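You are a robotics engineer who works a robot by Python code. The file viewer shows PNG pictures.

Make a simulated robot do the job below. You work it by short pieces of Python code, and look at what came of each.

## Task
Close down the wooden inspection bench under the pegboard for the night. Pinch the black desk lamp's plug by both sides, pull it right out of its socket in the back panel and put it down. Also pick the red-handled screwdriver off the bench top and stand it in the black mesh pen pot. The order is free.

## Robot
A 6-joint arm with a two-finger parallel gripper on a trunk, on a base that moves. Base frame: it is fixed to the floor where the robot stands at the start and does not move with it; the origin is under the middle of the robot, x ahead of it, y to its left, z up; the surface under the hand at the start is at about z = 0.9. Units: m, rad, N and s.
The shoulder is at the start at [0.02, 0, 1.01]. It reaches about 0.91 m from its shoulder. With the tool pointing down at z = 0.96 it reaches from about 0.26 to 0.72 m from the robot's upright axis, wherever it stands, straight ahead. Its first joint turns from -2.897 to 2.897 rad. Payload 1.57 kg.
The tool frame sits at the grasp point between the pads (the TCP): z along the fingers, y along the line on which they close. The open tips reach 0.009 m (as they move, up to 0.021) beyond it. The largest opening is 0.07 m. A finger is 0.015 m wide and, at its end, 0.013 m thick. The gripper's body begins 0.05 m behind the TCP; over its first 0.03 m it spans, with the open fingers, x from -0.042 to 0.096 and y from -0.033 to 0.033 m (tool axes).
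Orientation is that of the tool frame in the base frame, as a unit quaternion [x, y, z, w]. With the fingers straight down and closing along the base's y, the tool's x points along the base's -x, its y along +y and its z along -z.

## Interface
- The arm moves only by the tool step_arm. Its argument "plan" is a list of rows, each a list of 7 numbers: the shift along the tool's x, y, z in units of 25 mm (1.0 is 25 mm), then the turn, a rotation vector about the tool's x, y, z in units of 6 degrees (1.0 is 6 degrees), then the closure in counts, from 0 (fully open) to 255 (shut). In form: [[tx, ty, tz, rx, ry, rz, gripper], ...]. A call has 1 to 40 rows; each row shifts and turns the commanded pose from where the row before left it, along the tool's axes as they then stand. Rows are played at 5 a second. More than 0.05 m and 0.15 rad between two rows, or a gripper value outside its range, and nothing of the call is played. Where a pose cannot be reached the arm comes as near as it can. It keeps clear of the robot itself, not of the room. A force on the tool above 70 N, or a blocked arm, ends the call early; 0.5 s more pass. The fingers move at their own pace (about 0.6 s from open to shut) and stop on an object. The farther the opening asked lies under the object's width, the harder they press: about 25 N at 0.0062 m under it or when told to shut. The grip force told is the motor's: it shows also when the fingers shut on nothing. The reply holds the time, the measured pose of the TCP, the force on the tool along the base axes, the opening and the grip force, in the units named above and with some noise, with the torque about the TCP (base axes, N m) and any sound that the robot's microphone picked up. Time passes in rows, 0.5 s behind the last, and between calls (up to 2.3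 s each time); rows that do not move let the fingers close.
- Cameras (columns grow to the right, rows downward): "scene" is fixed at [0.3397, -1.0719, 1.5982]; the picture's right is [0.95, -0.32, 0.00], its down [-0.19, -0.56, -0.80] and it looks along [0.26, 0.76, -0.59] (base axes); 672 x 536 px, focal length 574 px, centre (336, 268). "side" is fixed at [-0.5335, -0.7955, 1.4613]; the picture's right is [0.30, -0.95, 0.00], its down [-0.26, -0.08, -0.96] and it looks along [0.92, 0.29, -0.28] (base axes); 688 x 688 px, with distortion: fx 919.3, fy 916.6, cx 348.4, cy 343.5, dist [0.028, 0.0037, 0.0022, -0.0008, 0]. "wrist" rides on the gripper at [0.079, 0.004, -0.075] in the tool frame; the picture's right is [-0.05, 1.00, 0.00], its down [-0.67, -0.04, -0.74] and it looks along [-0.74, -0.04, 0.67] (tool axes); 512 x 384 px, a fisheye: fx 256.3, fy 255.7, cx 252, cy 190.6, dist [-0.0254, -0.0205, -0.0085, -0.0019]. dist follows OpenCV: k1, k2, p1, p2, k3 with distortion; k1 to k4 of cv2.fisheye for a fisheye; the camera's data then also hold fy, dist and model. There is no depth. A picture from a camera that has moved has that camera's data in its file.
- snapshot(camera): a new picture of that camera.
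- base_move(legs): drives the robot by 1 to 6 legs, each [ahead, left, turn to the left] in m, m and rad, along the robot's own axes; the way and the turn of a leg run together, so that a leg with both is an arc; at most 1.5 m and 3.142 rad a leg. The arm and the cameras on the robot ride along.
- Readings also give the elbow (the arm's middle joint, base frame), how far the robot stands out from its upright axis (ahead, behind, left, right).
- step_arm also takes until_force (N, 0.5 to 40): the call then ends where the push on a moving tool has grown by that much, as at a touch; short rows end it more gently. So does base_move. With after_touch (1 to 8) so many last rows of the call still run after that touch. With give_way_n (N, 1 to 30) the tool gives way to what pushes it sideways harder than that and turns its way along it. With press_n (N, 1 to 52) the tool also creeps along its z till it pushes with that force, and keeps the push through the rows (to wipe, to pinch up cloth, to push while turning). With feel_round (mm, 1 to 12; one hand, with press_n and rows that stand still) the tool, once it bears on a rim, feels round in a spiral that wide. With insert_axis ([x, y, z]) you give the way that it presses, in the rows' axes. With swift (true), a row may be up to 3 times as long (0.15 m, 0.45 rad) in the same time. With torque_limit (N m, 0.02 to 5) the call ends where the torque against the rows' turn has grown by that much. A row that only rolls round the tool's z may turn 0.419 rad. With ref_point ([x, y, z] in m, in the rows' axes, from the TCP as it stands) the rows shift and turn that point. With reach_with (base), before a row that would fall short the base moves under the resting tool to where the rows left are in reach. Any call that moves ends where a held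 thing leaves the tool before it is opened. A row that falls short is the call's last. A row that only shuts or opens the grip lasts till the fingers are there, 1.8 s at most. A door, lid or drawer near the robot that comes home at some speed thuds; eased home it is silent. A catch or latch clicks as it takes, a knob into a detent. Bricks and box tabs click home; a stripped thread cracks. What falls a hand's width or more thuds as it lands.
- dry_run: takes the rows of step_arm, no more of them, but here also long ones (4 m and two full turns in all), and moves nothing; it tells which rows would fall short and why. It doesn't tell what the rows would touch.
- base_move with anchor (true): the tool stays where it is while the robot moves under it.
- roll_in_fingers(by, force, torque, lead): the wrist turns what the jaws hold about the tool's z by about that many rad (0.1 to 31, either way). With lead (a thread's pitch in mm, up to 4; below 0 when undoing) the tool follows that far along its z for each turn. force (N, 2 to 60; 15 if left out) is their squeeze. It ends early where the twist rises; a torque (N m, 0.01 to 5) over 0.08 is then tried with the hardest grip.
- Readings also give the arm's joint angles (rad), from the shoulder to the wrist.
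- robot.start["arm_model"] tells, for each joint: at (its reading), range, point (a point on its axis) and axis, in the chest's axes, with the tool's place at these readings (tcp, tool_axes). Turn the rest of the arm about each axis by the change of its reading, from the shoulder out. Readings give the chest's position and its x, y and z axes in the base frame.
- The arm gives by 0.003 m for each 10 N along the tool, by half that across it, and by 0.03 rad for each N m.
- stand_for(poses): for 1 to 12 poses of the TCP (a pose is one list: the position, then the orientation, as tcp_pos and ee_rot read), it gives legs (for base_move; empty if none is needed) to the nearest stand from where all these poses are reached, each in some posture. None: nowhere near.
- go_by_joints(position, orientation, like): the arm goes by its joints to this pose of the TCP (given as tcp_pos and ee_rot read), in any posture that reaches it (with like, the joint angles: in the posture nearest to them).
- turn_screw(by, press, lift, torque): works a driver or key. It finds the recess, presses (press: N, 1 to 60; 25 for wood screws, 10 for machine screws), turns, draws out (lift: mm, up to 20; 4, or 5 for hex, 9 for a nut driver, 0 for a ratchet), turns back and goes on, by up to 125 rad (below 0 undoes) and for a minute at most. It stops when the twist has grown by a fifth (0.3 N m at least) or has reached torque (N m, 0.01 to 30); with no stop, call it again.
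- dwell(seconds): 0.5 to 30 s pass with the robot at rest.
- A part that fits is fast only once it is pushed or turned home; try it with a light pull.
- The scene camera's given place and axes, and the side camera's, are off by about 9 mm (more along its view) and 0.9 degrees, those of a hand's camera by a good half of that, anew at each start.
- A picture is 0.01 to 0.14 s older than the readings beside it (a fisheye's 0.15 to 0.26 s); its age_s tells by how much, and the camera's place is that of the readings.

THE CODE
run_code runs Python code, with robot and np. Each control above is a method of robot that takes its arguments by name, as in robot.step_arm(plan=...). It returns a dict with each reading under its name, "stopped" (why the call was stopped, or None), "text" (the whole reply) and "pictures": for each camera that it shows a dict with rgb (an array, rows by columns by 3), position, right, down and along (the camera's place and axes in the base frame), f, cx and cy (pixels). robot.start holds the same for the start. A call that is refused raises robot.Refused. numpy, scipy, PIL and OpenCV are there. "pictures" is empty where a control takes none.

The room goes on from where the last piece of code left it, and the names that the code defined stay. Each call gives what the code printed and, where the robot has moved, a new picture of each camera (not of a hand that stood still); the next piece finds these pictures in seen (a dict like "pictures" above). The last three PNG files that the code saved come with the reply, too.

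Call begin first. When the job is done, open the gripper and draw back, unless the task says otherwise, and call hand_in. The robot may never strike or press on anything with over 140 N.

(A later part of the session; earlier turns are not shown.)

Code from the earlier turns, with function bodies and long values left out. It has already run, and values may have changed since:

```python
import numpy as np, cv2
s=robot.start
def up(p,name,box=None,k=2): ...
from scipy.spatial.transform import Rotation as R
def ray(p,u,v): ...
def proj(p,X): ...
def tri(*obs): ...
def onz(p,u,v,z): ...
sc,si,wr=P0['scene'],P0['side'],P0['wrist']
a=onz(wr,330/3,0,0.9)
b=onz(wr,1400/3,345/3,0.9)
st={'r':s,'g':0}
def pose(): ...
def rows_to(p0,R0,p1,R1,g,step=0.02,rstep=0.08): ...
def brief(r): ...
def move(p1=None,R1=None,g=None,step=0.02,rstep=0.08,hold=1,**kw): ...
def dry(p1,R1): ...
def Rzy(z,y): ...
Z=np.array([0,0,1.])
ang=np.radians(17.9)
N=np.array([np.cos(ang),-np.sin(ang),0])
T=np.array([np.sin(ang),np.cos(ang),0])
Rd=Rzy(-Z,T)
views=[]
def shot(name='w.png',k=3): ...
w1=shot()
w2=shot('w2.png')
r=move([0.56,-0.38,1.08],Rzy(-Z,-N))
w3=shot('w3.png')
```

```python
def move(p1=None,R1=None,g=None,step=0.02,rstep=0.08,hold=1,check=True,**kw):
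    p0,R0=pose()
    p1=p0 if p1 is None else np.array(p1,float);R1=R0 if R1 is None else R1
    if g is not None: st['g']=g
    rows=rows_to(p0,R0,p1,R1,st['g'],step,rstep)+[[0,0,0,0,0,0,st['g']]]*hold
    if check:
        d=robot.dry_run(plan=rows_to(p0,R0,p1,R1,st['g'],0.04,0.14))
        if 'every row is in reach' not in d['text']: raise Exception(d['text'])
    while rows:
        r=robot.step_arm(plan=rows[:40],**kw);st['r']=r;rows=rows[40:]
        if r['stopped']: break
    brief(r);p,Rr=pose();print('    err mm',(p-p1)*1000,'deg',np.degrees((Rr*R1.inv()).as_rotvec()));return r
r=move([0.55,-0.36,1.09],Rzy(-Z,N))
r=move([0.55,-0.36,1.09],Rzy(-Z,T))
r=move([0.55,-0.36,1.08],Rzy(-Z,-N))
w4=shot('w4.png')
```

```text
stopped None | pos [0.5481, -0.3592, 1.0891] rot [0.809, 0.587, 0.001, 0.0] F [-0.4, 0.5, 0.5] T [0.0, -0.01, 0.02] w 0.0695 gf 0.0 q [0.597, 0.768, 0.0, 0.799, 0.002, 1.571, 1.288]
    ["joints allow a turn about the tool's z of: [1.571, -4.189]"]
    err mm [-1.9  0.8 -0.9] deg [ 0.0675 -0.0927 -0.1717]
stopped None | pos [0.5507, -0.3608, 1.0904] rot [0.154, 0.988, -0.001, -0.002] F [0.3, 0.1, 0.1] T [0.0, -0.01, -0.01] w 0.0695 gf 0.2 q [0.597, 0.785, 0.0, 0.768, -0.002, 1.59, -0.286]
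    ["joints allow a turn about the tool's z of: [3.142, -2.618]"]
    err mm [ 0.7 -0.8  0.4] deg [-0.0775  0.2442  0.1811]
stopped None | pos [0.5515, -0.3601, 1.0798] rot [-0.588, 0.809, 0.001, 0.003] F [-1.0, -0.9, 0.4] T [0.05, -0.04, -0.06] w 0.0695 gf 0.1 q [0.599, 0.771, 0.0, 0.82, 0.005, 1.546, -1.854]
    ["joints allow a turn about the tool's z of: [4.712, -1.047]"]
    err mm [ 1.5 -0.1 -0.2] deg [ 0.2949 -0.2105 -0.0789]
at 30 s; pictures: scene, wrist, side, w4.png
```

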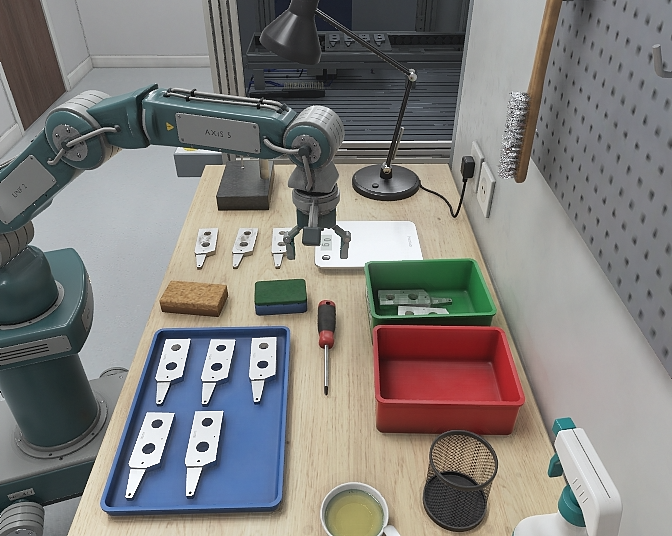

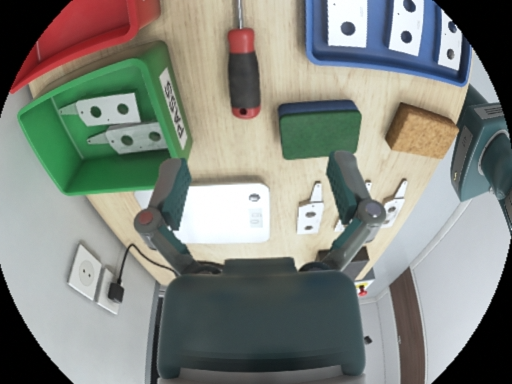

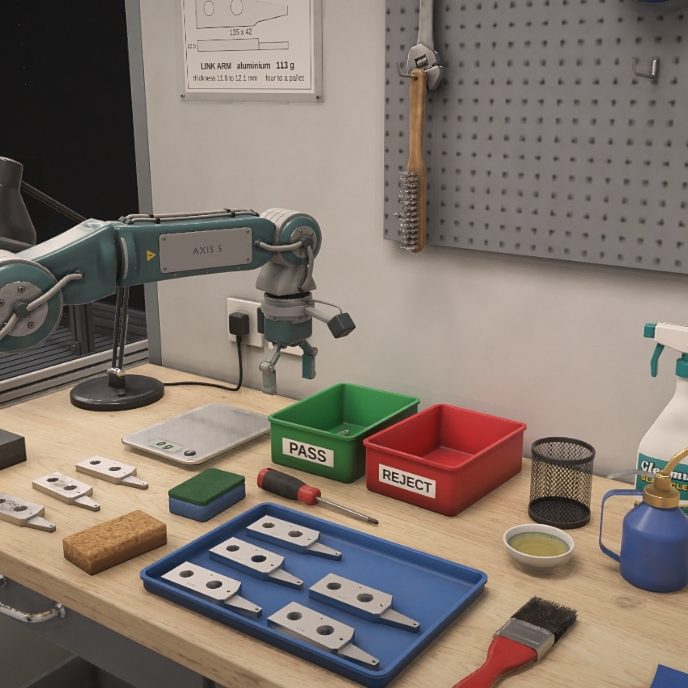

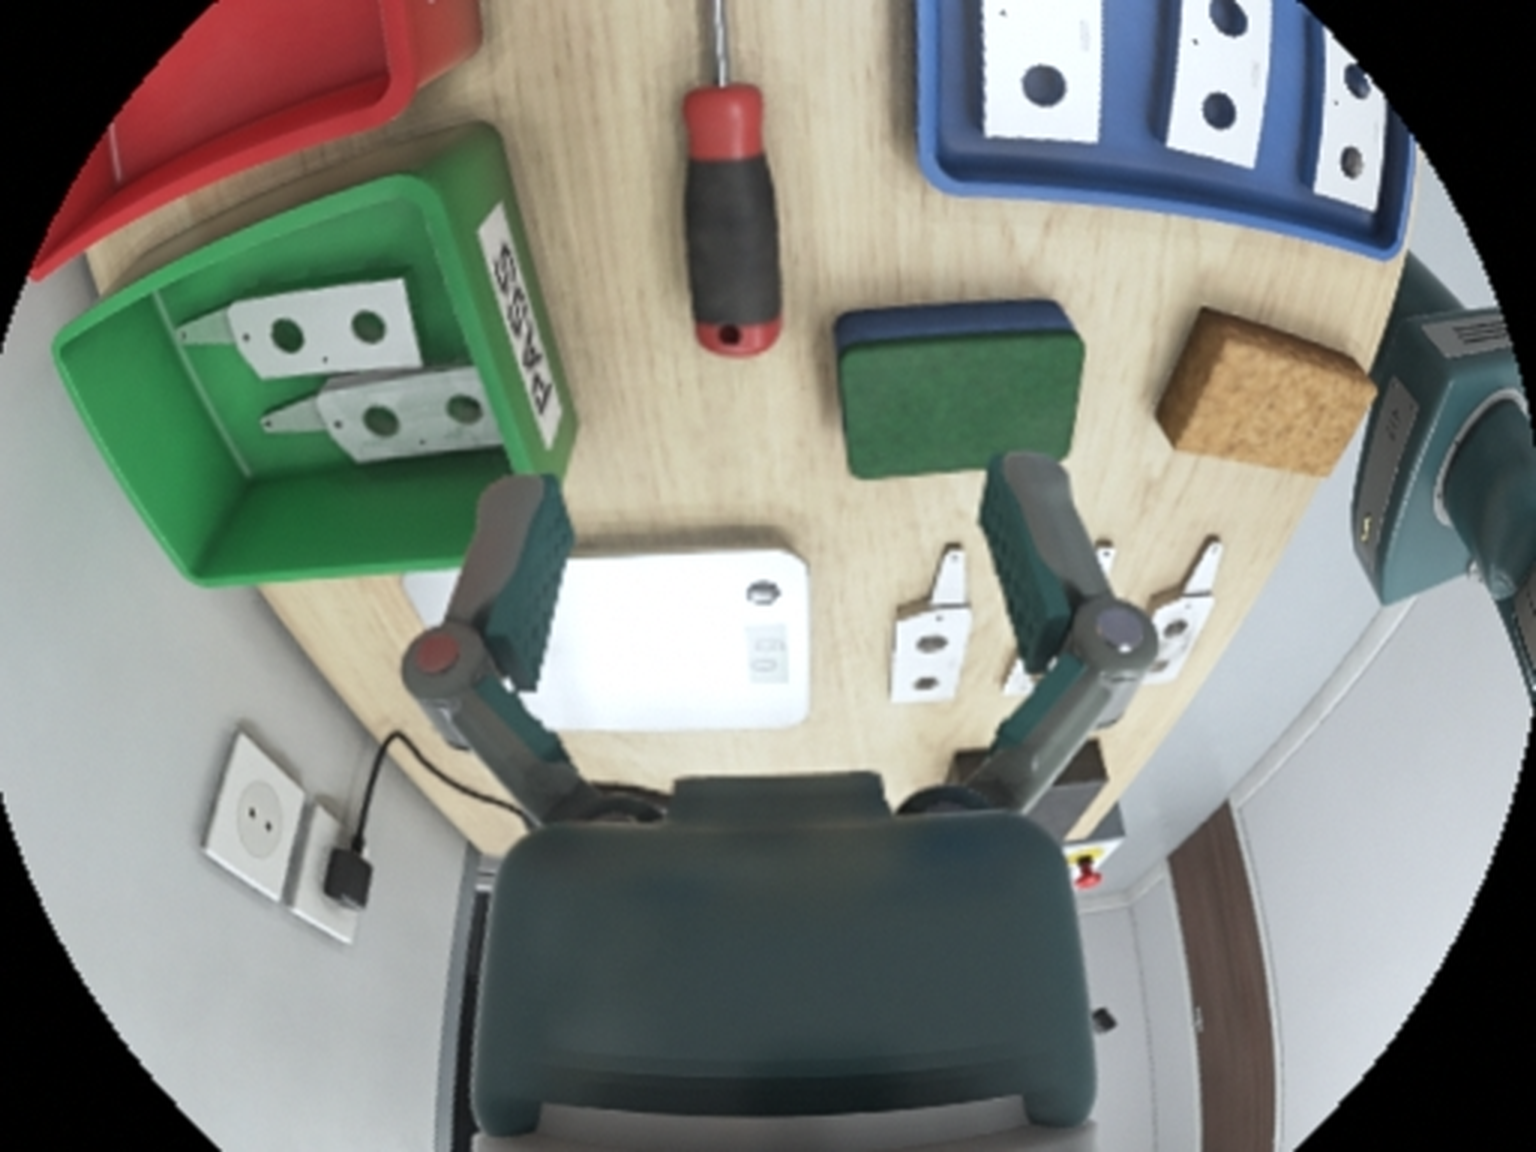

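```python
from scipy.optimize import least_squares
cams={'sc':(sc,2,0),'si':(si,2,1),'w0':(wr,3,2),'w1':(w1,3,2),'w2':(w2,3,2),'w3':(w3,3,2),'w4':(w4,3,2)}
obs={
'tip':dict(sc=(652,790),si=(758,1044),w0=(528,398),w1=(562,304),w2=(807,520),w3=(1149,141)),
'hole':dict(w1=(1067,332),w2=(814,138),w3=(612,212),w4=(731,335),sc=(654,606)),
'btn':dict(sc=(652,515),si=(379,905),w0=(934,486),w1=(1344,341),w3=(275,327),w4=(763,593)),
'A1':dict(sc=(527,692),si=(536,1051),w0=(671,313),w1=(813,26),w2=(539,373),w3=(917,404),w4=(1043,85)),
'A2':dict(sc=(521,729),si=(590,1068),w0=(610,304),w1=(677,39),w2=(566,454),w3=(1019,387)),
'B1':dict(sc=(442,695),si=(464,1096),w0=(686,223),w2=(389,399),w3=(933,524),w4=(1218,110)),
'B2':dict(sc=(433,733),si=(517,1117),w0=(623,211),w2=(418,473),w4=(1228,16)),
'C1':dict(sc=(352,694),si=(373,1148),w0=(715,122),w2=(260,417),w3=(934,623),w4=(1352,162)),
'C2':dict(sc=(342,732),si=(428,1169),w0=(647,111),w2=(296,483)),
'D2':dict(sc=(296,896),si=(651,1260),w0=(416,92),w3=(1256,572)),
'E2':dict(sc=(405,893),si=(730,1195),w0=(410,190),w3=(1288,477)),
'L1':dict(sc=(565,466),si=(190,925),w0=(1084,427),w3=(242,516),w4=(926,683)),
'L2':dict(sc=(562,488),si=(230,937),w0=(1042,415),w3=(291,499),w4=(932,643)),
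'sock2':dict(sc=(969,379),si=(570,662),w0=(897,776),w1=(1273,835),w4=(260,819)),
'pot top':dict(sc=(927,919),si=(1126,895),w0=(317,574),w1=(304,718)),
'pot bot':dict(sc=(910,1003),si=(1118,1022),w0=(348,507),w1=(347,592)),
'lampjoint':dict(sc=(825,152),si=(262,494),w0=(1166,855)),
'relief':dict(sc=(930,360),si=(478,673),w1=(1363,775),w4=(356,850)),
'G1':dict(w2=(1148,68),w4=(464,409)),
'G2':dict(w2=(1244,92),w4=(380,421),w0=(689,590)) ,
}
obs['G2'].pop('w0')
def corr(p,x):
    M=np.c_[p['right'],p['down'],p['along']];q=dict(p)
    M2=M@R.from_rotvec(x[3:]).as_matrix()
    q['position']=p['position']+M@x[:3];q['right'],q['down'],q['along']=M2.T;return q
def BA(obs,cams):
    names=list(obs)
    X0=[tri(*[(cams[c][0],u/cams[c][1],v/cams[c][1]) for c,(u,v) in obs[n].items()])[0] for n in names]
    def res(x,det=False):
        cs={c:corr(p,x[6*i:6*i+6]) for c,(p,k,i) in cams.items()};out=[];D={}
        for j,n in enumerate(names):
            for c,(u,v) in obs[n].items():
                e=proj(cs[c],x[18+3*j:21+3*j])-np.array([u,v])/cams[c][1];out+=list(e/0.6);D[n,c]=e
        sig=np.array([.009]*3+[.016]*3+[.009]*3+[.016]*3+[.005]*3+[.009]*3)
        out+=list(x[:18]/sig)
        return D if det else np.array(out)
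    so=least_squares(res,np.r_[np.zeros(18),np.ravel(X0)],loss='soft_l1',x_scale=0.01)
    D=res(so.x,True);print('rms',np.sqrt(np.mean([e@e for e in D.values()])),{k:e.round(1) for k,e in D.items() if np.linalg.norm(e)>1.5})
    return so.x[:18].reshape(3,6),{n:so.x[18+3*j:21+3*j] for j,n in enumerate(names)}
CX,PT=BA(obs,cams);print(CX)
def B(p): return np.array([p@N,p@T,p[2]])
def W(n,t,z): return n*N+t*T+z*Z
for n,p in PT.items(): print(n,p,B(p))
```

```text
rms 0.7025070648462045 {('A2', 'sc'): array([1.6, 0.1]), ('sock2', 'w0'): array([-2.8,  1.3]), ('pot top', 'si'): array([-0.2,  1.9]), ('lampjoint', 'w0'): array([-2. ,  1.2]), ('relief', 'sc'): array([ 0. , -2.3])}
[[-0.0078  0.0004  0.0094 -0.0045  0.0103  0.0037]
 [-0.0023  0.0027  0.0006  0.0017 -0.0053  0.0079]
 [-0.0017 -0.0003 -0.0106 -0.0091 -0.0076  0.0096]]
tip [ 0.518  -0.4951  0.9025] [ 0.6451 -0.3119  0.9025]
hole [ 0.5821 -0.3158  0.9281] [ 0.651  -0.1216  0.9281]
btn [ 0.6282 -0.1662  0.9162] [0.6489 0.0349 0.9162]
A1 [ 0.4503 -0.368   0.9121] [ 0.5416 -0.2118  0.9121]
A2 [ 0.4384 -0.409   0.9121] [ 0.5429 -0.2545  0.9121]
B1 [ 0.3823 -0.3491  0.9125] [ 0.4711 -0.2147  0.9125]
B2 [ 0.3677 -0.3896  0.9127] [ 0.4697 -0.2577  0.9127]
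C1 [ 0.3113 -0.3237  0.9128] [ 0.3957 -0.2124  0.9128]
C2 [ 0.2988 -0.3648  0.9128] [ 0.3965 -0.2553  0.9128]
D2 [ 0.2514 -0.5133  0.9126] [ 0.397  -0.4111  0.9126]
E2 [ 0.3231 -0.5348  0.9122] [ 0.4719 -0.4096  0.9122]
L1 [ 0.5704 -0.0386  0.9093] [0.5546 0.1386 0.9093]
L2 [ 0.5581 -0.0799  0.9095] [0.5556 0.0955 0.9095]
sock2 [ 0.9581 -0.1939  1.026 ] [0.9714 0.1099 1.026 ]
pot top [ 0.6213 -0.7171  0.9895] [ 0.8117 -0.4915  0.9895]
pot bot [ 0.6215 -0.7179  0.9001] [ 0.812  -0.4921  0.9001]
lampjoint [0.9158 0.0839 1.173 ] [0.8456 0.3613 1.173 ]
relief [ 0.9705 -0.0983  1.004 ] [0.9537 0.2048 1.004 ]
G1 [ 0.7023 -0.3211  0.9136] [ 0.767  -0.0897  0.9136]
G2 [ 0.7436 -0.3337  0.913 ] [ 0.8101 -0.0891  0.913 ]
at 30 s; pictures: none, as the robot has not moved
```

```python
def cw(p): return corr(p,CX[2])
r=move([0.45,-0.38,1.15],Rd)
r=move([0.25,-0.48,1.15],Rd)
r=move([0.02,-0.52,1.12],Rd)
w5=shot('w5.png')
```

```text
stopped None | pos [0.4493, -0.3799, 1.1508] rot [0.158, 0.988, 0.0, -0.002] F [0.9, -0.5, 0.4] T [-0.02, 0.01, -0.02] w 0.0695 gf 0.2 q [0.724, 0.525, 0.0, 1.042, -0.003, 1.578, -0.407]
    ["joints allow a turn about the tool's z of: [3.316, -2.443]"]
    err mm [-0.7  0.1  0.8] deg [ 0.0356  0.2263 -0.2715]
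stopped None | pos [0.2482, -0.4788, 1.149] rot [0.154, 0.988, -0.002, 0.001] F [0.8, -1.2, 0.2] T [-0.04, 0.01, 0.02] w 0.0695 gf 0.1 q [1.126, 0.379, 0.0, 1.269, -0.002, 1.489, -0.817]
    ["joints allow a turn about the tool's z of: [3.665, -2.094]"]
    err mm [-1.8  1.2 -1. ] deg [-0.2442 -0.0775  0.1811]
stopped None | pos [0.0209, -0.5232, 1.1203] rot [0.154, 0.988, -0.002, 0.0] F [0.3, 0.4, 0.1] T [-0.01, 0.02, -0.03] w 0.0695 gf 0.0 q [1.569, 0.354, 0.0, 1.389, 0.0, 1.395, -1.26]
    ["joints allow a turn about the tool's z of: [4.189, -1.745]"]
    err mm [ 0.9 -3.2  0.3] deg [-0.2264  0.0357  0.1811]
at 41 s; pictures: scene, wrist, side, w5.png
```

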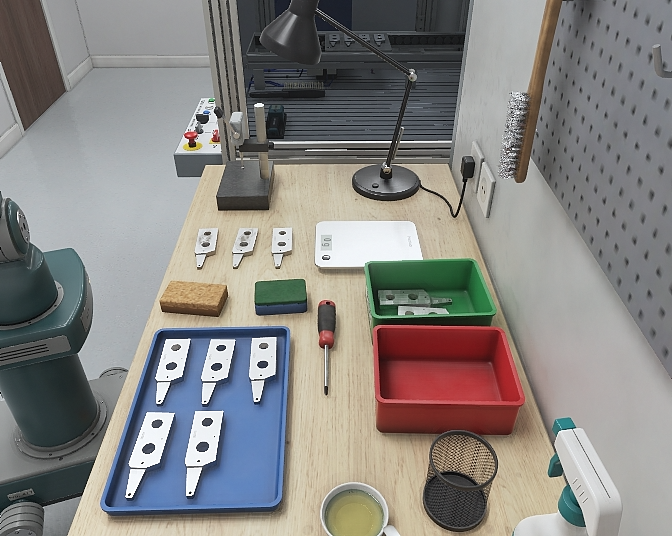

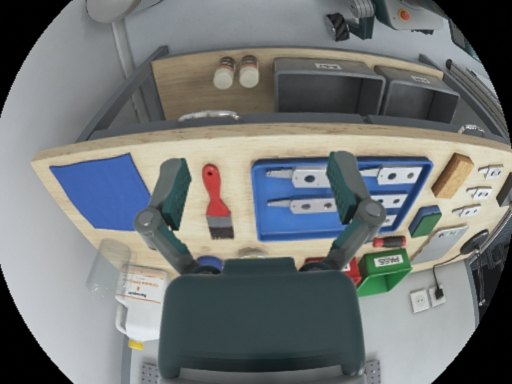

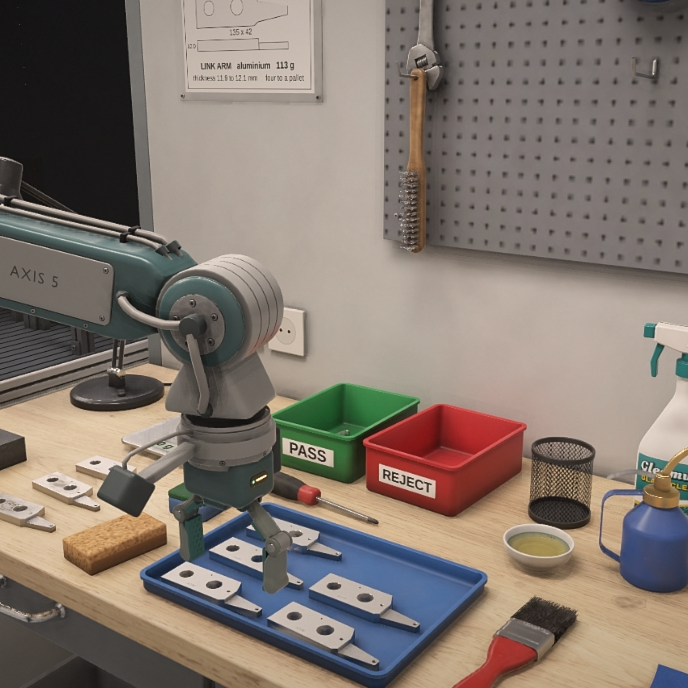

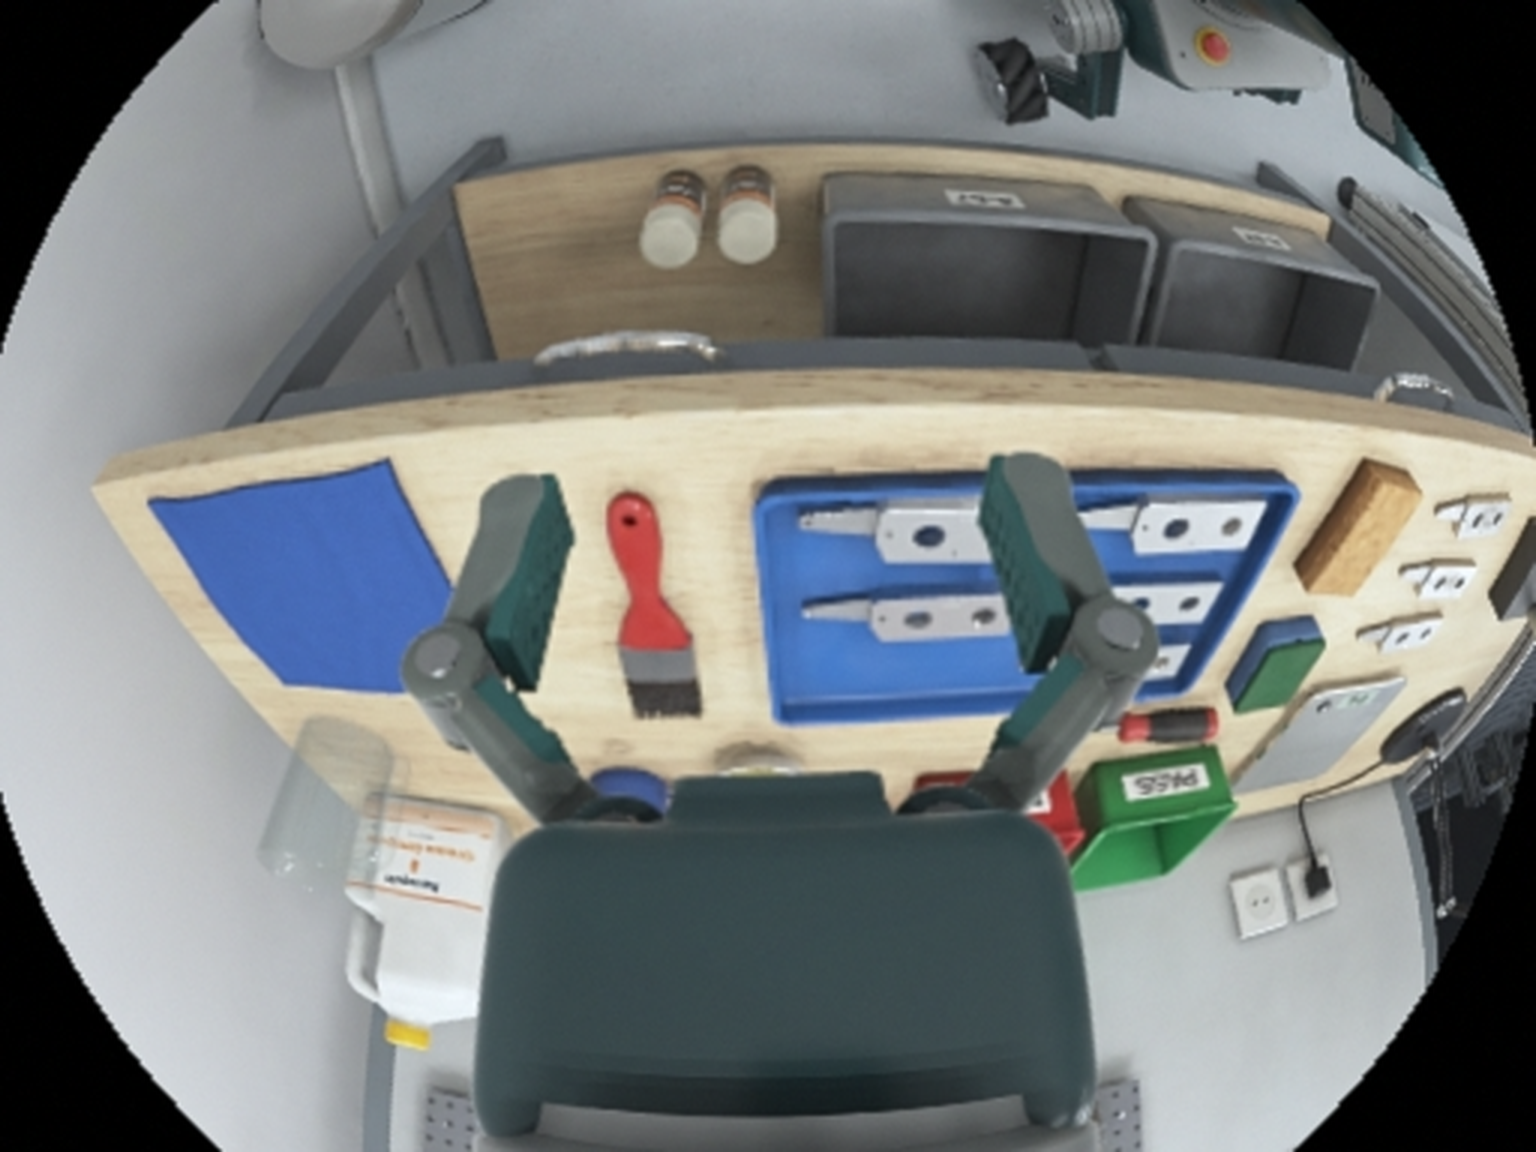

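```python
c5=cw(w5)
for nm,(u,v),z in [('legR foot',(500,138),0),('legL foot',(1262,162),0),('shelf edge',(800,140),0.15),('shelf edge',(800,140),0.2),('shelf corner',(455,184),0.2),('shelf corner',(1328,216),0.2),('wheel',(1030,122),0.06),('wheel',(1005,122),0.06),('wheel',(980,50),0.06),('susp',(1110,115),0.15),('body',(1185,86),0.3),('body',(1320,88),0.3),('top edge',(900,403),0.898),('corner',(93,487),0.898),('handle',(630,335),0.8),('bin',(1100,190),0.2),('bintop',(1150,235),0.4),('stool',(340,60),0.3),('stool',(480,5),0.0)]:
    p=onz(c5,u/3,v/3,z);print(nm,p,B(p))
print(onz(cw(w4),1352/3,500/3,0.75))
def Rpitch(u,p):  # approach along horizontal u, pitched down by p deg, camera below
    p=np.radians(p);return Rzy(u*np.cos(p)-Z*np.sin(p),np.cross(Z,u))
for pd in [0,15,25,35]:
    print(pd,robot.stand_for(poses=[[*W(0.95,0.205,1.026),*Rpitch(N,pd).as_quat()]])['text'])
print(robot.stand_for(poses=[[*W(0.77,-0.49,1.05),*Rpitch(N,60).as_quat()],[*W(0.80,-0.49,1.17),*Rpitch(N,45).as_quat()]])['text'])
```

```text
legR foot [ 0.0808 -0.992   0.    ] [ 0.3818 -0.9191  0.    ]
legL foot [0.4987 0.2697 0.    ] [0.3917 0.4099 0.    ]
shelf edge [ 0.2441 -0.5494  0.15  ] [ 0.4011 -0.4478  0.15  ]
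shelf edge [ 0.2296 -0.5467  0.2   ] [ 0.3865 -0.4497  0.2   ]
shelf corner [ 0.0859 -1.0031  0.2   ] [ 0.39   -0.9281  0.2   ]
shelf corner [0.518  0.2875 0.2   ] [0.4045 0.4328 0.2   ]
wheel [ 0.3371 -0.2038  0.06  ] [ 0.3834 -0.0903  0.06  ]
wheel [ 0.3285 -0.2437  0.06  ] [ 0.3876 -0.131   0.06  ]
wheel [ 0.2016 -0.2494  0.06  ] [ 0.2685 -0.1754  0.06  ]
susp [ 0.3167 -0.099   0.15  ] [0.3318 0.0031 0.15  ]
body [ 0.2339 -0.0346  0.3   ] [0.2332 0.039  0.3   ]
body [0.2389 0.2197 0.3   ] [0.1598 0.2825 0.3   ]
top edge [ 0.1716 -0.5081  0.898 ] [ 0.3195 -0.4308  0.898 ]
corner [-0.0057 -1.0473  0.898 ] [ 0.3164 -0.9984  0.898 ]
handle [ 0.1358 -0.653   0.8   ] [ 0.3299 -0.5797  0.8   ]
bin [ 0.4143 -0.1562  0.2   ] [ 0.4423 -0.0213  0.2   ]
bintop [ 0.3927 -0.1655  0.4   ] [ 0.4245 -0.0368  0.4   ]
stool [-0.1771 -0.9978  0.3   ] [ 0.1382 -1.0039  0.3   ]
stool [-0.1527 -0.9087  0.    ] [ 0.134  -0.9116  0.    ]
[0.1356 0.1079 0.75  ]
0 legs: [[0.15, 0.225, 0.0], [0.0, 0.0, -0.262]]
15 legs: [[0.15, 0.225, 0.0], [0.0, 0.0, -0.262]]
25 legs: [[1.2, -0.3, 0.0], [0.0, 0.0, -0.262]]
35 legs: [[1.2, -0.3, 0.0], [0.0, 0.0, -0.262]]
legs: [[-0.075, -0.45, 0.0], [0.0, 0.0, -0.262]]
at 41 s; pictures: scene, wrist, side
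```

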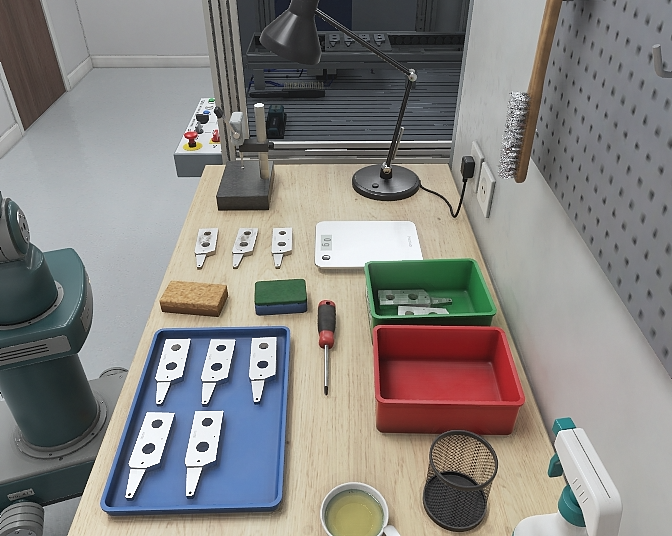

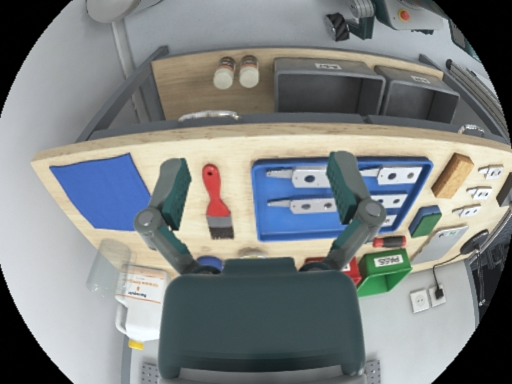

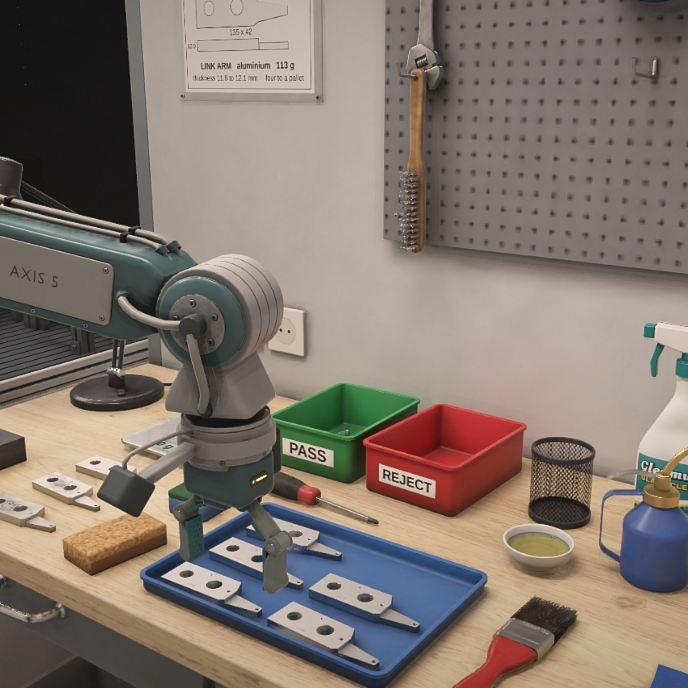

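```python
am=s['arm_model']
def fk(q,allp=False):
    Tm=np.eye(4);pts=[]
    for i in range(7):
        ax=np.array(am['axis'][i]);pt=np.array(am['point'][i])
        pts.append(Tm[:3,:3]@pt+Tm[:3,3])
        if np.linalg.norm(ax)<.5: continue
        Ri=R.from_rotvec(ax/np.linalg.norm(ax)*(q[i]-am['at'][i])).as_matrix();A=np.eye(4);A[:3,:3]=Ri;A[:3,3]=pt-Ri@pt;Tm=Tm@A
    p=Tm[:3,:3]@am['tcp']+Tm[:3,3];Rm=Tm[:3,:3]@np.array(am['tool_axes']).T
    return (p,R.from_matrix(Rm),np.array(pts)) if allp else (p,R.from_matrix(Rm))
P=np.array(am['point']);print(np.linalg.norm(P[3]-P[1]),np.linalg.norm(P[5]-P[3]),np.linalg.norm(np.array(am['tcp'])-P[5]))
print(fk(st['r']['joint angles'])[0]+st['r']['chest position'],st['r']['tcp_pos'],st['r']['stands out'])
for q4 in [0.035,0.1,0.2,0.3,0.4,0.6]:
    p,_,pts=fk([0,1.3,0,q4,0,0,0],True);print(q4,np.linalg.norm(pts[5]-pts[1]))
u=T*np.cos(0.5)+N*np.sin(0.5)
r=move([-0.04,-0.56,1.0],Rpitch(u,90))
w6=shot('w6.png')
r=move([-0.04,-0.56,0.72],Rpitch(u,90))
w7=shot('w7.png')
print(r['stands out'])
```

```text
0.3642036106355894 0.35991392026427654 0.19110002616431007
[ 0.0211 -0.521   1.1223] [0.0209, -0.5232, 1.1203] [0.366, 0.373, 0.323, 0.574]
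0.035 0.7213396800174998
0.1 0.7230177685101142
0.2 0.7241080316851962
0.3 0.7233884654488888
0.4 0.7208608685322178
0.6 0.7104113599031467
stopped None | pos [-0.0368, -0.5579, 0.9987] rot [-0.37, 0.929, 0.002, 0.0] F [-0.1, 0.0, -0.4] T [0.01, -0.01, -0.02] w 0.0695 gf 0.0 q [1.672, 0.534, 0.0, 1.454, -0.003, 1.157, -2.429]
    ["joints allow a turn about the tool's z of: [5.411, -0.524]"]
    err mm [ 3.2  2.1 -1.3] deg [ 0.2129  0.0848 -0.0195]
stopped None | pos [-0.0415, -0.559, 0.7207] rot [-0.369, 0.929, -0.002, 0.001] F [-0.2, -1.4, -0.4] T [-0.02, -0.02, -0.01] w 0.0695 gf 0.1 q [1.679, 0.97, 0.0, 1.55, 0.005, 0.616, -2.442]
    ["joints allow a turn about the tool's z of: [5.411, -0.524]"]
    err mm [-1.5  1.   0.7] deg [-0.1706 -0.1914 -0.126 ]
[0.366, 0.374, 0.323, 0.636]
at 49 s; pictures: scene, wrist, side, w6.png, w7.png
```

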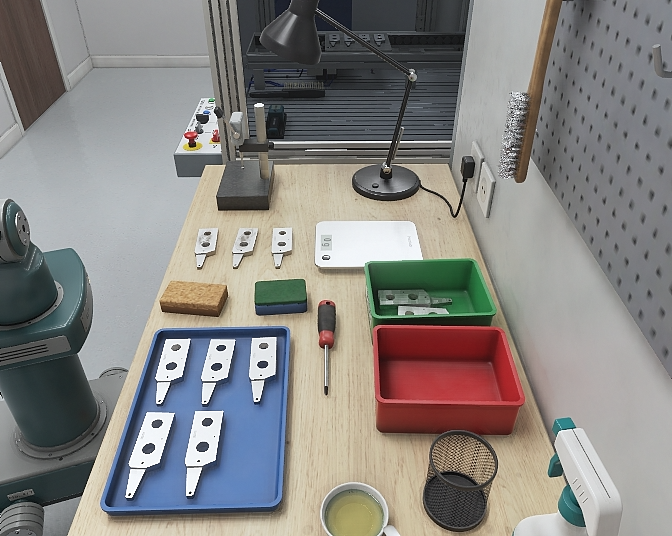

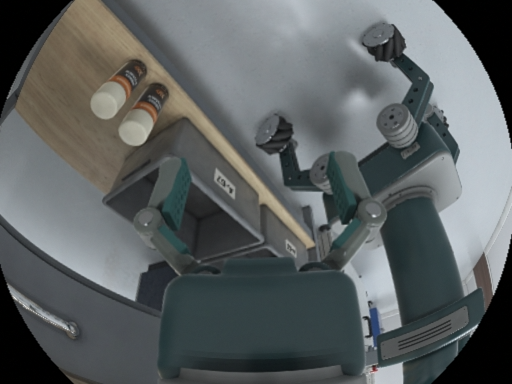

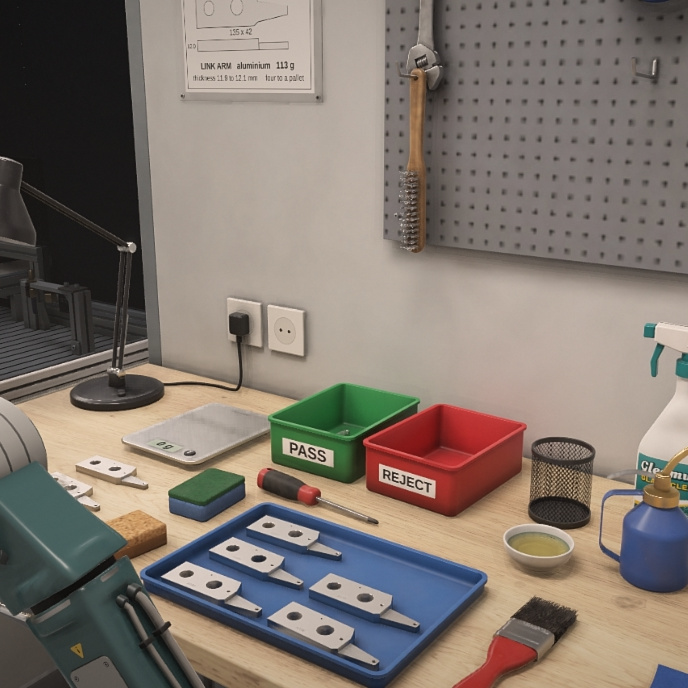

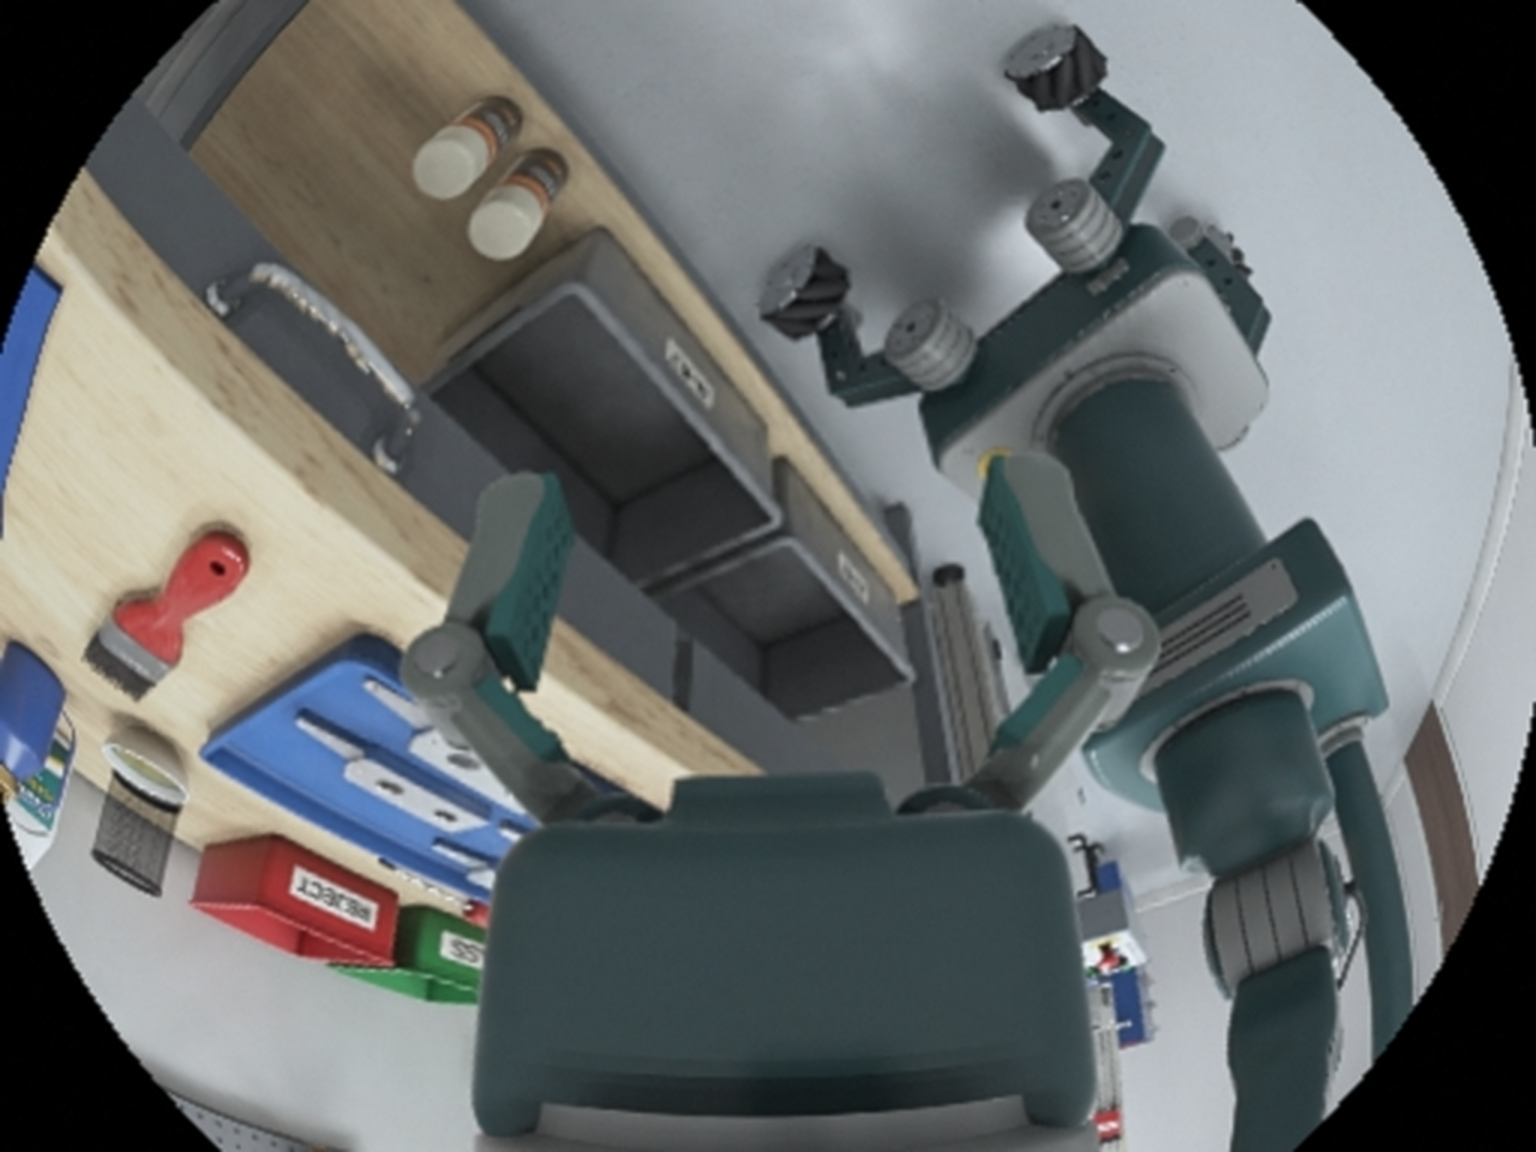

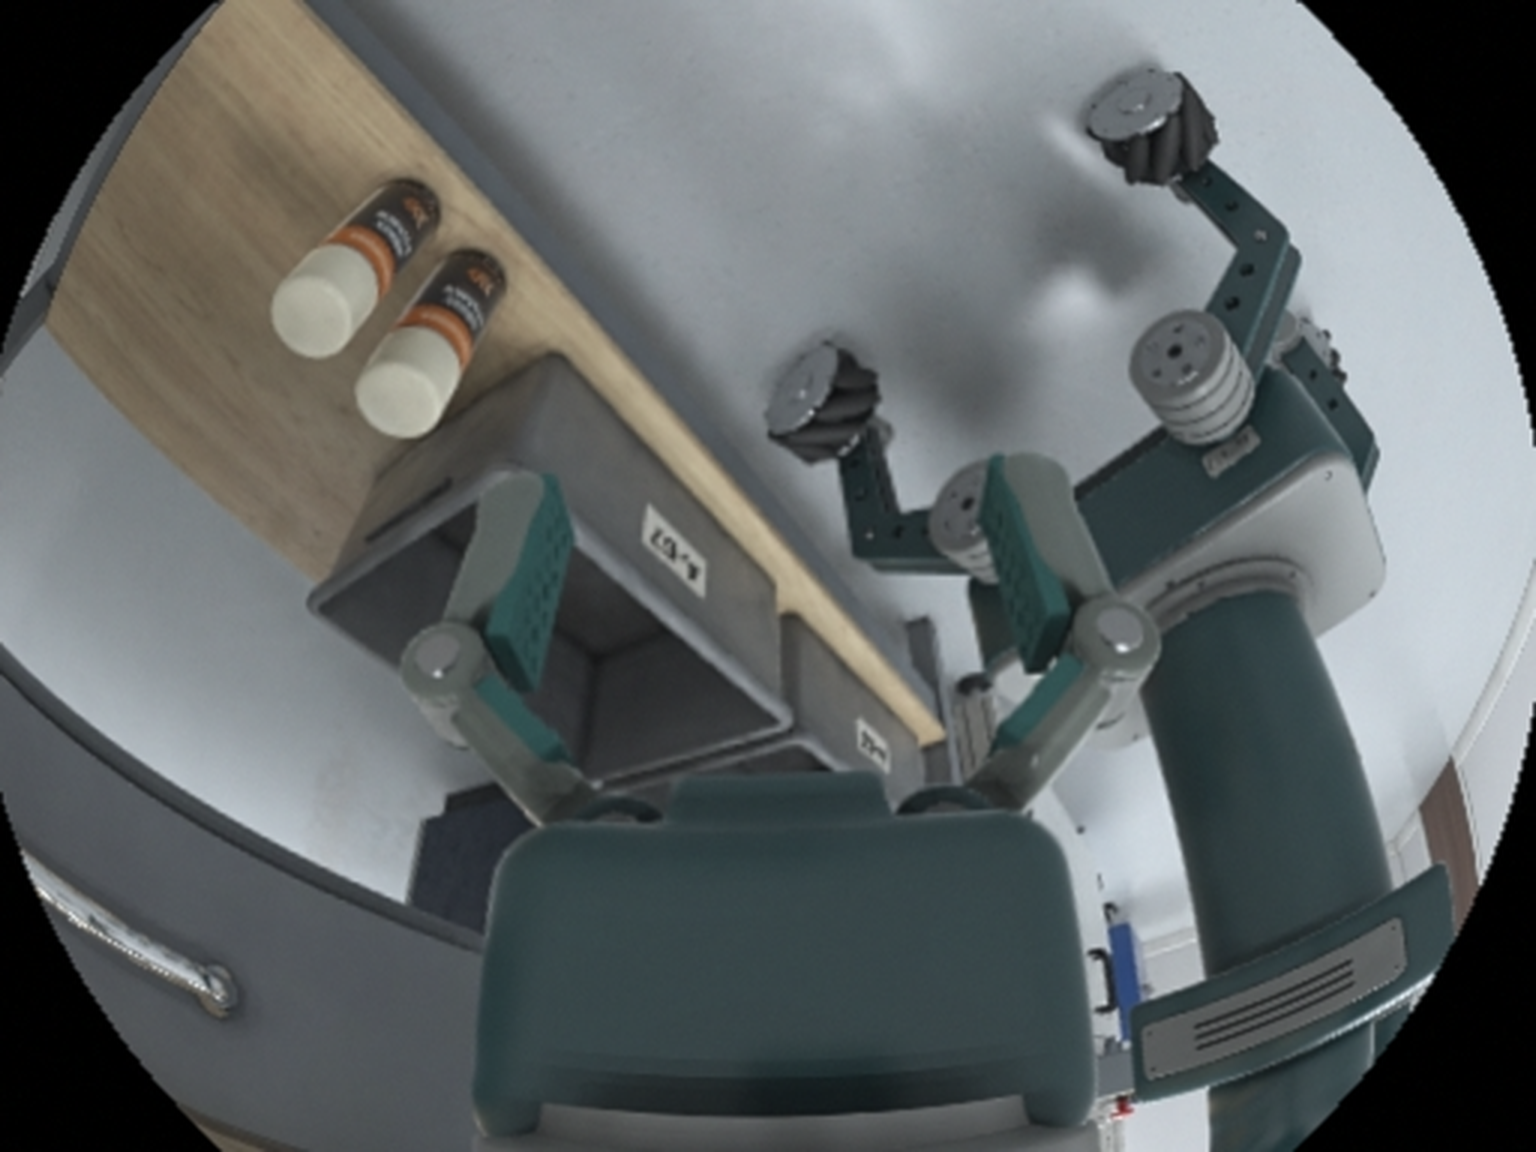

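```python
c6,c7=cw(w6),cw(w7)
def t3(*o):
    X,e=tri(*[(c,u/3,v/3) for c,u,v in o]);return X,B(X),e
for nm,o in {
'shelf cornerL':[(c5,1328,216),(c6,918,597),(c7,945,738)],
'legL foot':[(c5,1262,162),(c6,903,505),(c7,927,618)],
'bin corner':[(c5,825,177),(c6,600,228),(c7,555,352)],
'bin top':[(c5,1152,235),(c6,777,525),(c7,790,722)],
'wheel FR hub':[(c5,990,80),(c6,787,277),(c7,802,385)],
'wheel RR hub':[(c6,1036,52),(c7,1133,104)],
'knee bolt F':[(c6,840,375),(c7,870,535)],
'knee top F':[(c5,1095,115),(c6,850,406),(c7,868,570)],
'knee bolt R':[(c6,1143,133),(c7,1260,235)],
'hip F':[(c6,909,328),(c7,966,505)],
'hip R':[(c6,1057,205),(c7,1175,352)],
'chest back':[(c6,1310,518),(c7,1445,865)],
'machine foot':[(c5,1347,187),(c6,947,572),(c7,973,682)],
}.items(): print(nm,*t3(*o))
for z in [0.1,0.13,0.16,0.18,0.2,0.22]:
    print(z,'wood edge',[B(onz(c,u/3,v/3,z))[0].round(3) for c,u,v in [(c5,800,145),(c6,590,175),(c7,560,285),(c7,300,0)]],'rail low',[B(onz(c,u/3,v/3,z))[0].round(3) for c,u,v in [(c5,800,136),(c6,590,155),(c7,560,245),(c7,345,0)]])
r=move([-0.04,-0.56,1.15],Rpitch(u,90))
```

```text
shelf cornerL [0.4918 0.2479 0.2517] [0.3918 0.3871 0.2517] [0.0031 0.0039 0.001 ]
legL foot [0.5017 0.2683 0.0016] [0.3949 0.4095 0.0016] [0.0035 0.0026 0.0019]
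bin corner [ 0.2791 -0.5317  0.2375] [ 0.429  -0.4201  0.2375] [0.0009 0.0007 0.0006]
bin top [ 0.3853 -0.1708  0.421 ] [ 0.4191 -0.0441  0.421 ] [0.0034 0.0052 0.0018]
wheel FR hub [ 0.2567 -0.25    0.0601] [ 0.3211 -0.159   0.0601] [0.0032 0.0023 0.0009]
wheel RR hub [-0.2426 -0.2578  0.087 ] [-0.1516 -0.3199  0.087 ] [0.0031 0.0031]
knee bolt F [ 0.2451 -0.1834  0.2731] [ 0.2896 -0.0992  0.2731] [0.0013 0.0013]
knee top F [ 0.2541 -0.1758  0.3142] [ 0.2958 -0.0892  0.3142] [0.0051 0.01   0.0051]
knee bolt R [-0.26   -0.1277  0.2045] [-0.2081 -0.2014  0.2045] [0.0035 0.0035]
hip F [ 0.1134 -0.2138  0.3547] [ 0.1737 -0.1686  0.3547] [0.0007 0.0007]
hip R [-0.1043 -0.2093  0.3521] [-0.0349 -0.2313  0.3521] [0.0001 0.0001]
chest back [-0.1257 -0.1105  0.7631] [-0.0857 -0.1438  0.7631] [0.0017 0.0017]
machine foot [0.573  0.4986 0.0038] [0.392  0.6505 0.0038] [0.0091 0.0055 0.0036]
0.1 wood edge [np.float64(0.424), np.float64(0.445), np.float64(0.451), np.float64(0.443)] rail low [np.float64(0.409), np.float64(0.427), np.float64(0.42), np.float64(0.41)]
0.13 wood edge [np.float64(0.415), np.float64(0.434), np.float64(0.435), np.float64(0.428)] rail low [np.float64(0.401), np.float64(0.417), np.float64(0.406), np.float64(0.396)]
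0.16 wood edge [np.float64(0.406), np.float64(0.423), np.float64(0.42), np.float64(0.413)] rail low [np.float64(0.392), np.float64(0.406), np.float64(0.392), np.float64(0.382)]
0.18 wood edge [np.float64(0.4), np.float64(0.416), np.float64(0.41), np.float64(0.403)] rail low [np.float64(0.386), np.float64(0.4), np.float64(0.383), np.float64(0.373)]
0.2 wood edge [np.float64(0.394), np.float64(0.409), np.float64(0.399), np.float64(0.393)] rail low [np.float64(0.381), np.float64(0.393), np.float64(0.373), np.float64(0.364)]
0.22 wood edge [np.float64(0.388), np.float64(0.402), np.float64(0.389), np.float64(0.383)] rail low [np.float64(0.375), np.float64(0.386), np.float64(0.364), np.float64(0.355)]
stopped None | pos [-0.0395, -0.5619, 1.1508] rot [-0.369, 0.929, -0.002, 0.001] F [-0.5, 0.3, 0.0] T [0.03, -0.01, -0.03] w 0.0695 gf 0.0 q [1.677, 0.492, 0.0, 1.094, 0.003, 1.55, -2.435]
    ["joints allow a turn about the tool's z of: [5.411, -0.524]"]
    err mm [ 0.5 -1.9  0.8] deg [-0.1706 -0.1914 -0.126 ]
at 54 s; pictures: scene, wrist, side
```

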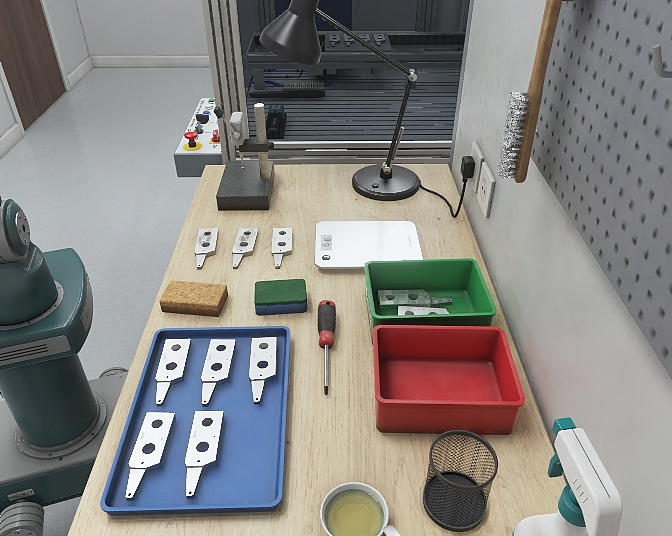

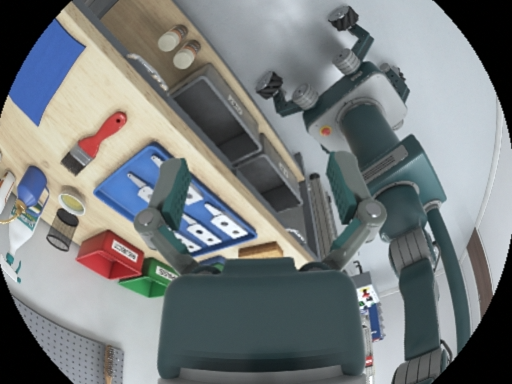

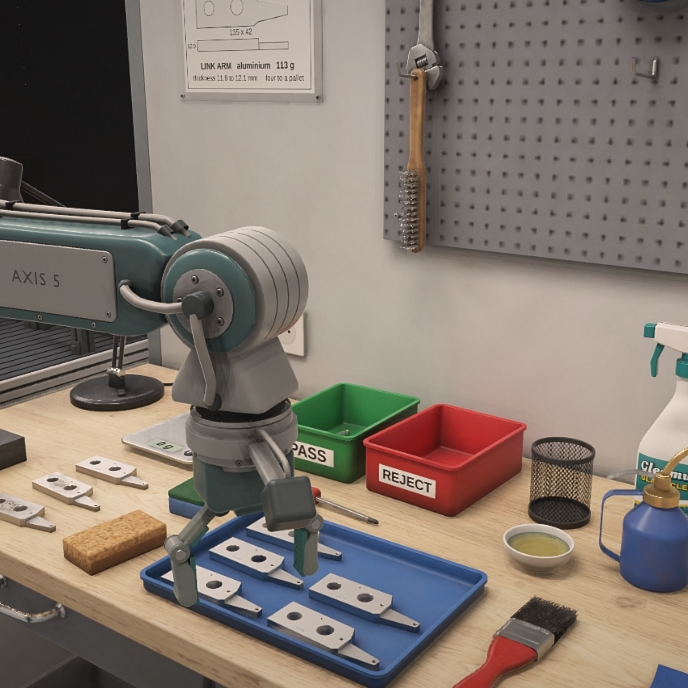

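```python
r=move([0.22,-0.42,1.2],Rd)
r=move([0.40,-0.10,1.2],Rzy(-Z,[0,1,0]))
def base(legs,**kw):
    r=robot.base_move(legs=legs,**kw);st['r']=r;brief(r);b=r['robot x, y, heading'];print('base',b,B(np.array([b[0],b[1],0])),np.degrees(b[2]));return r
r=base([[0,0,-ang]])
r=base([[0.015,-0.33,0]])
w8=shot('w8.png')
```

```text
stopped None | pos [0.2175, -0.4194, 1.1988] rot [0.156, 0.988, 0.001, -0.001] F [0.0, 0.4, 0.7] T [0.02, 0.01, -0.01] w 0.0695 gf 0.1 q [1.131, 0.187, 0.0, 1.398, 0.0, 1.557, -0.819]
    ["joints allow a turn about the tool's z of: [3.84, -2.094]"]
    err mm [-2.5  0.6 -1.2] deg [ 0.131   0.0953 -0.0453]
stopped None | pos [0.4, -0.0999, 1.2018] rot [0.0, 1.0, -0.001, -0.003] F [1.3, -0.1, 0.0] T [0.0, 0.02, 0.03] w 0.0695 gf 0.1 q [0.257, -0.01, 0.0, 1.627, -0.003, 1.531, -0.255]
    ["joints allow a turn about the tool's z of: [3.142, -2.618]"]
    err mm [0.  0.1 1.8] deg [-0.1146  0.3438  0.    ]
stopped None | pos [0.3492, -0.2183, 1.2022] rot [0.158, 0.987, 0.0, -0.003] F [-0.1, 0.4, -0.3] T [0.01, 0.05, 0.04] w 0.0695 gf 0.0 q [0.258, -0.012, 0.0, 1.628, -0.002, 1.529, -0.255]
base [0.0036, 0.0014, -0.316] [0.003  0.0024 0.    ] -18.105466326134014
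stopped None | pos [0.2606, -0.5406, 1.2018] rot [0.161, 0.987, 0.0, -0.002] F [-0.5, -0.5, 0.2] T [0.03, 0.04, -0.03] w 0.0695 gf 0.1 q [0.258, -0.012, 0.0, 1.628, -0.003, 1.529, -0.255]
base [-0.0889, -0.3156, -0.32] [ 0.0124 -0.3276  0.    ] -18.334649444186343
at 67 s; pictures: scene, wrist, side, w8.png
```

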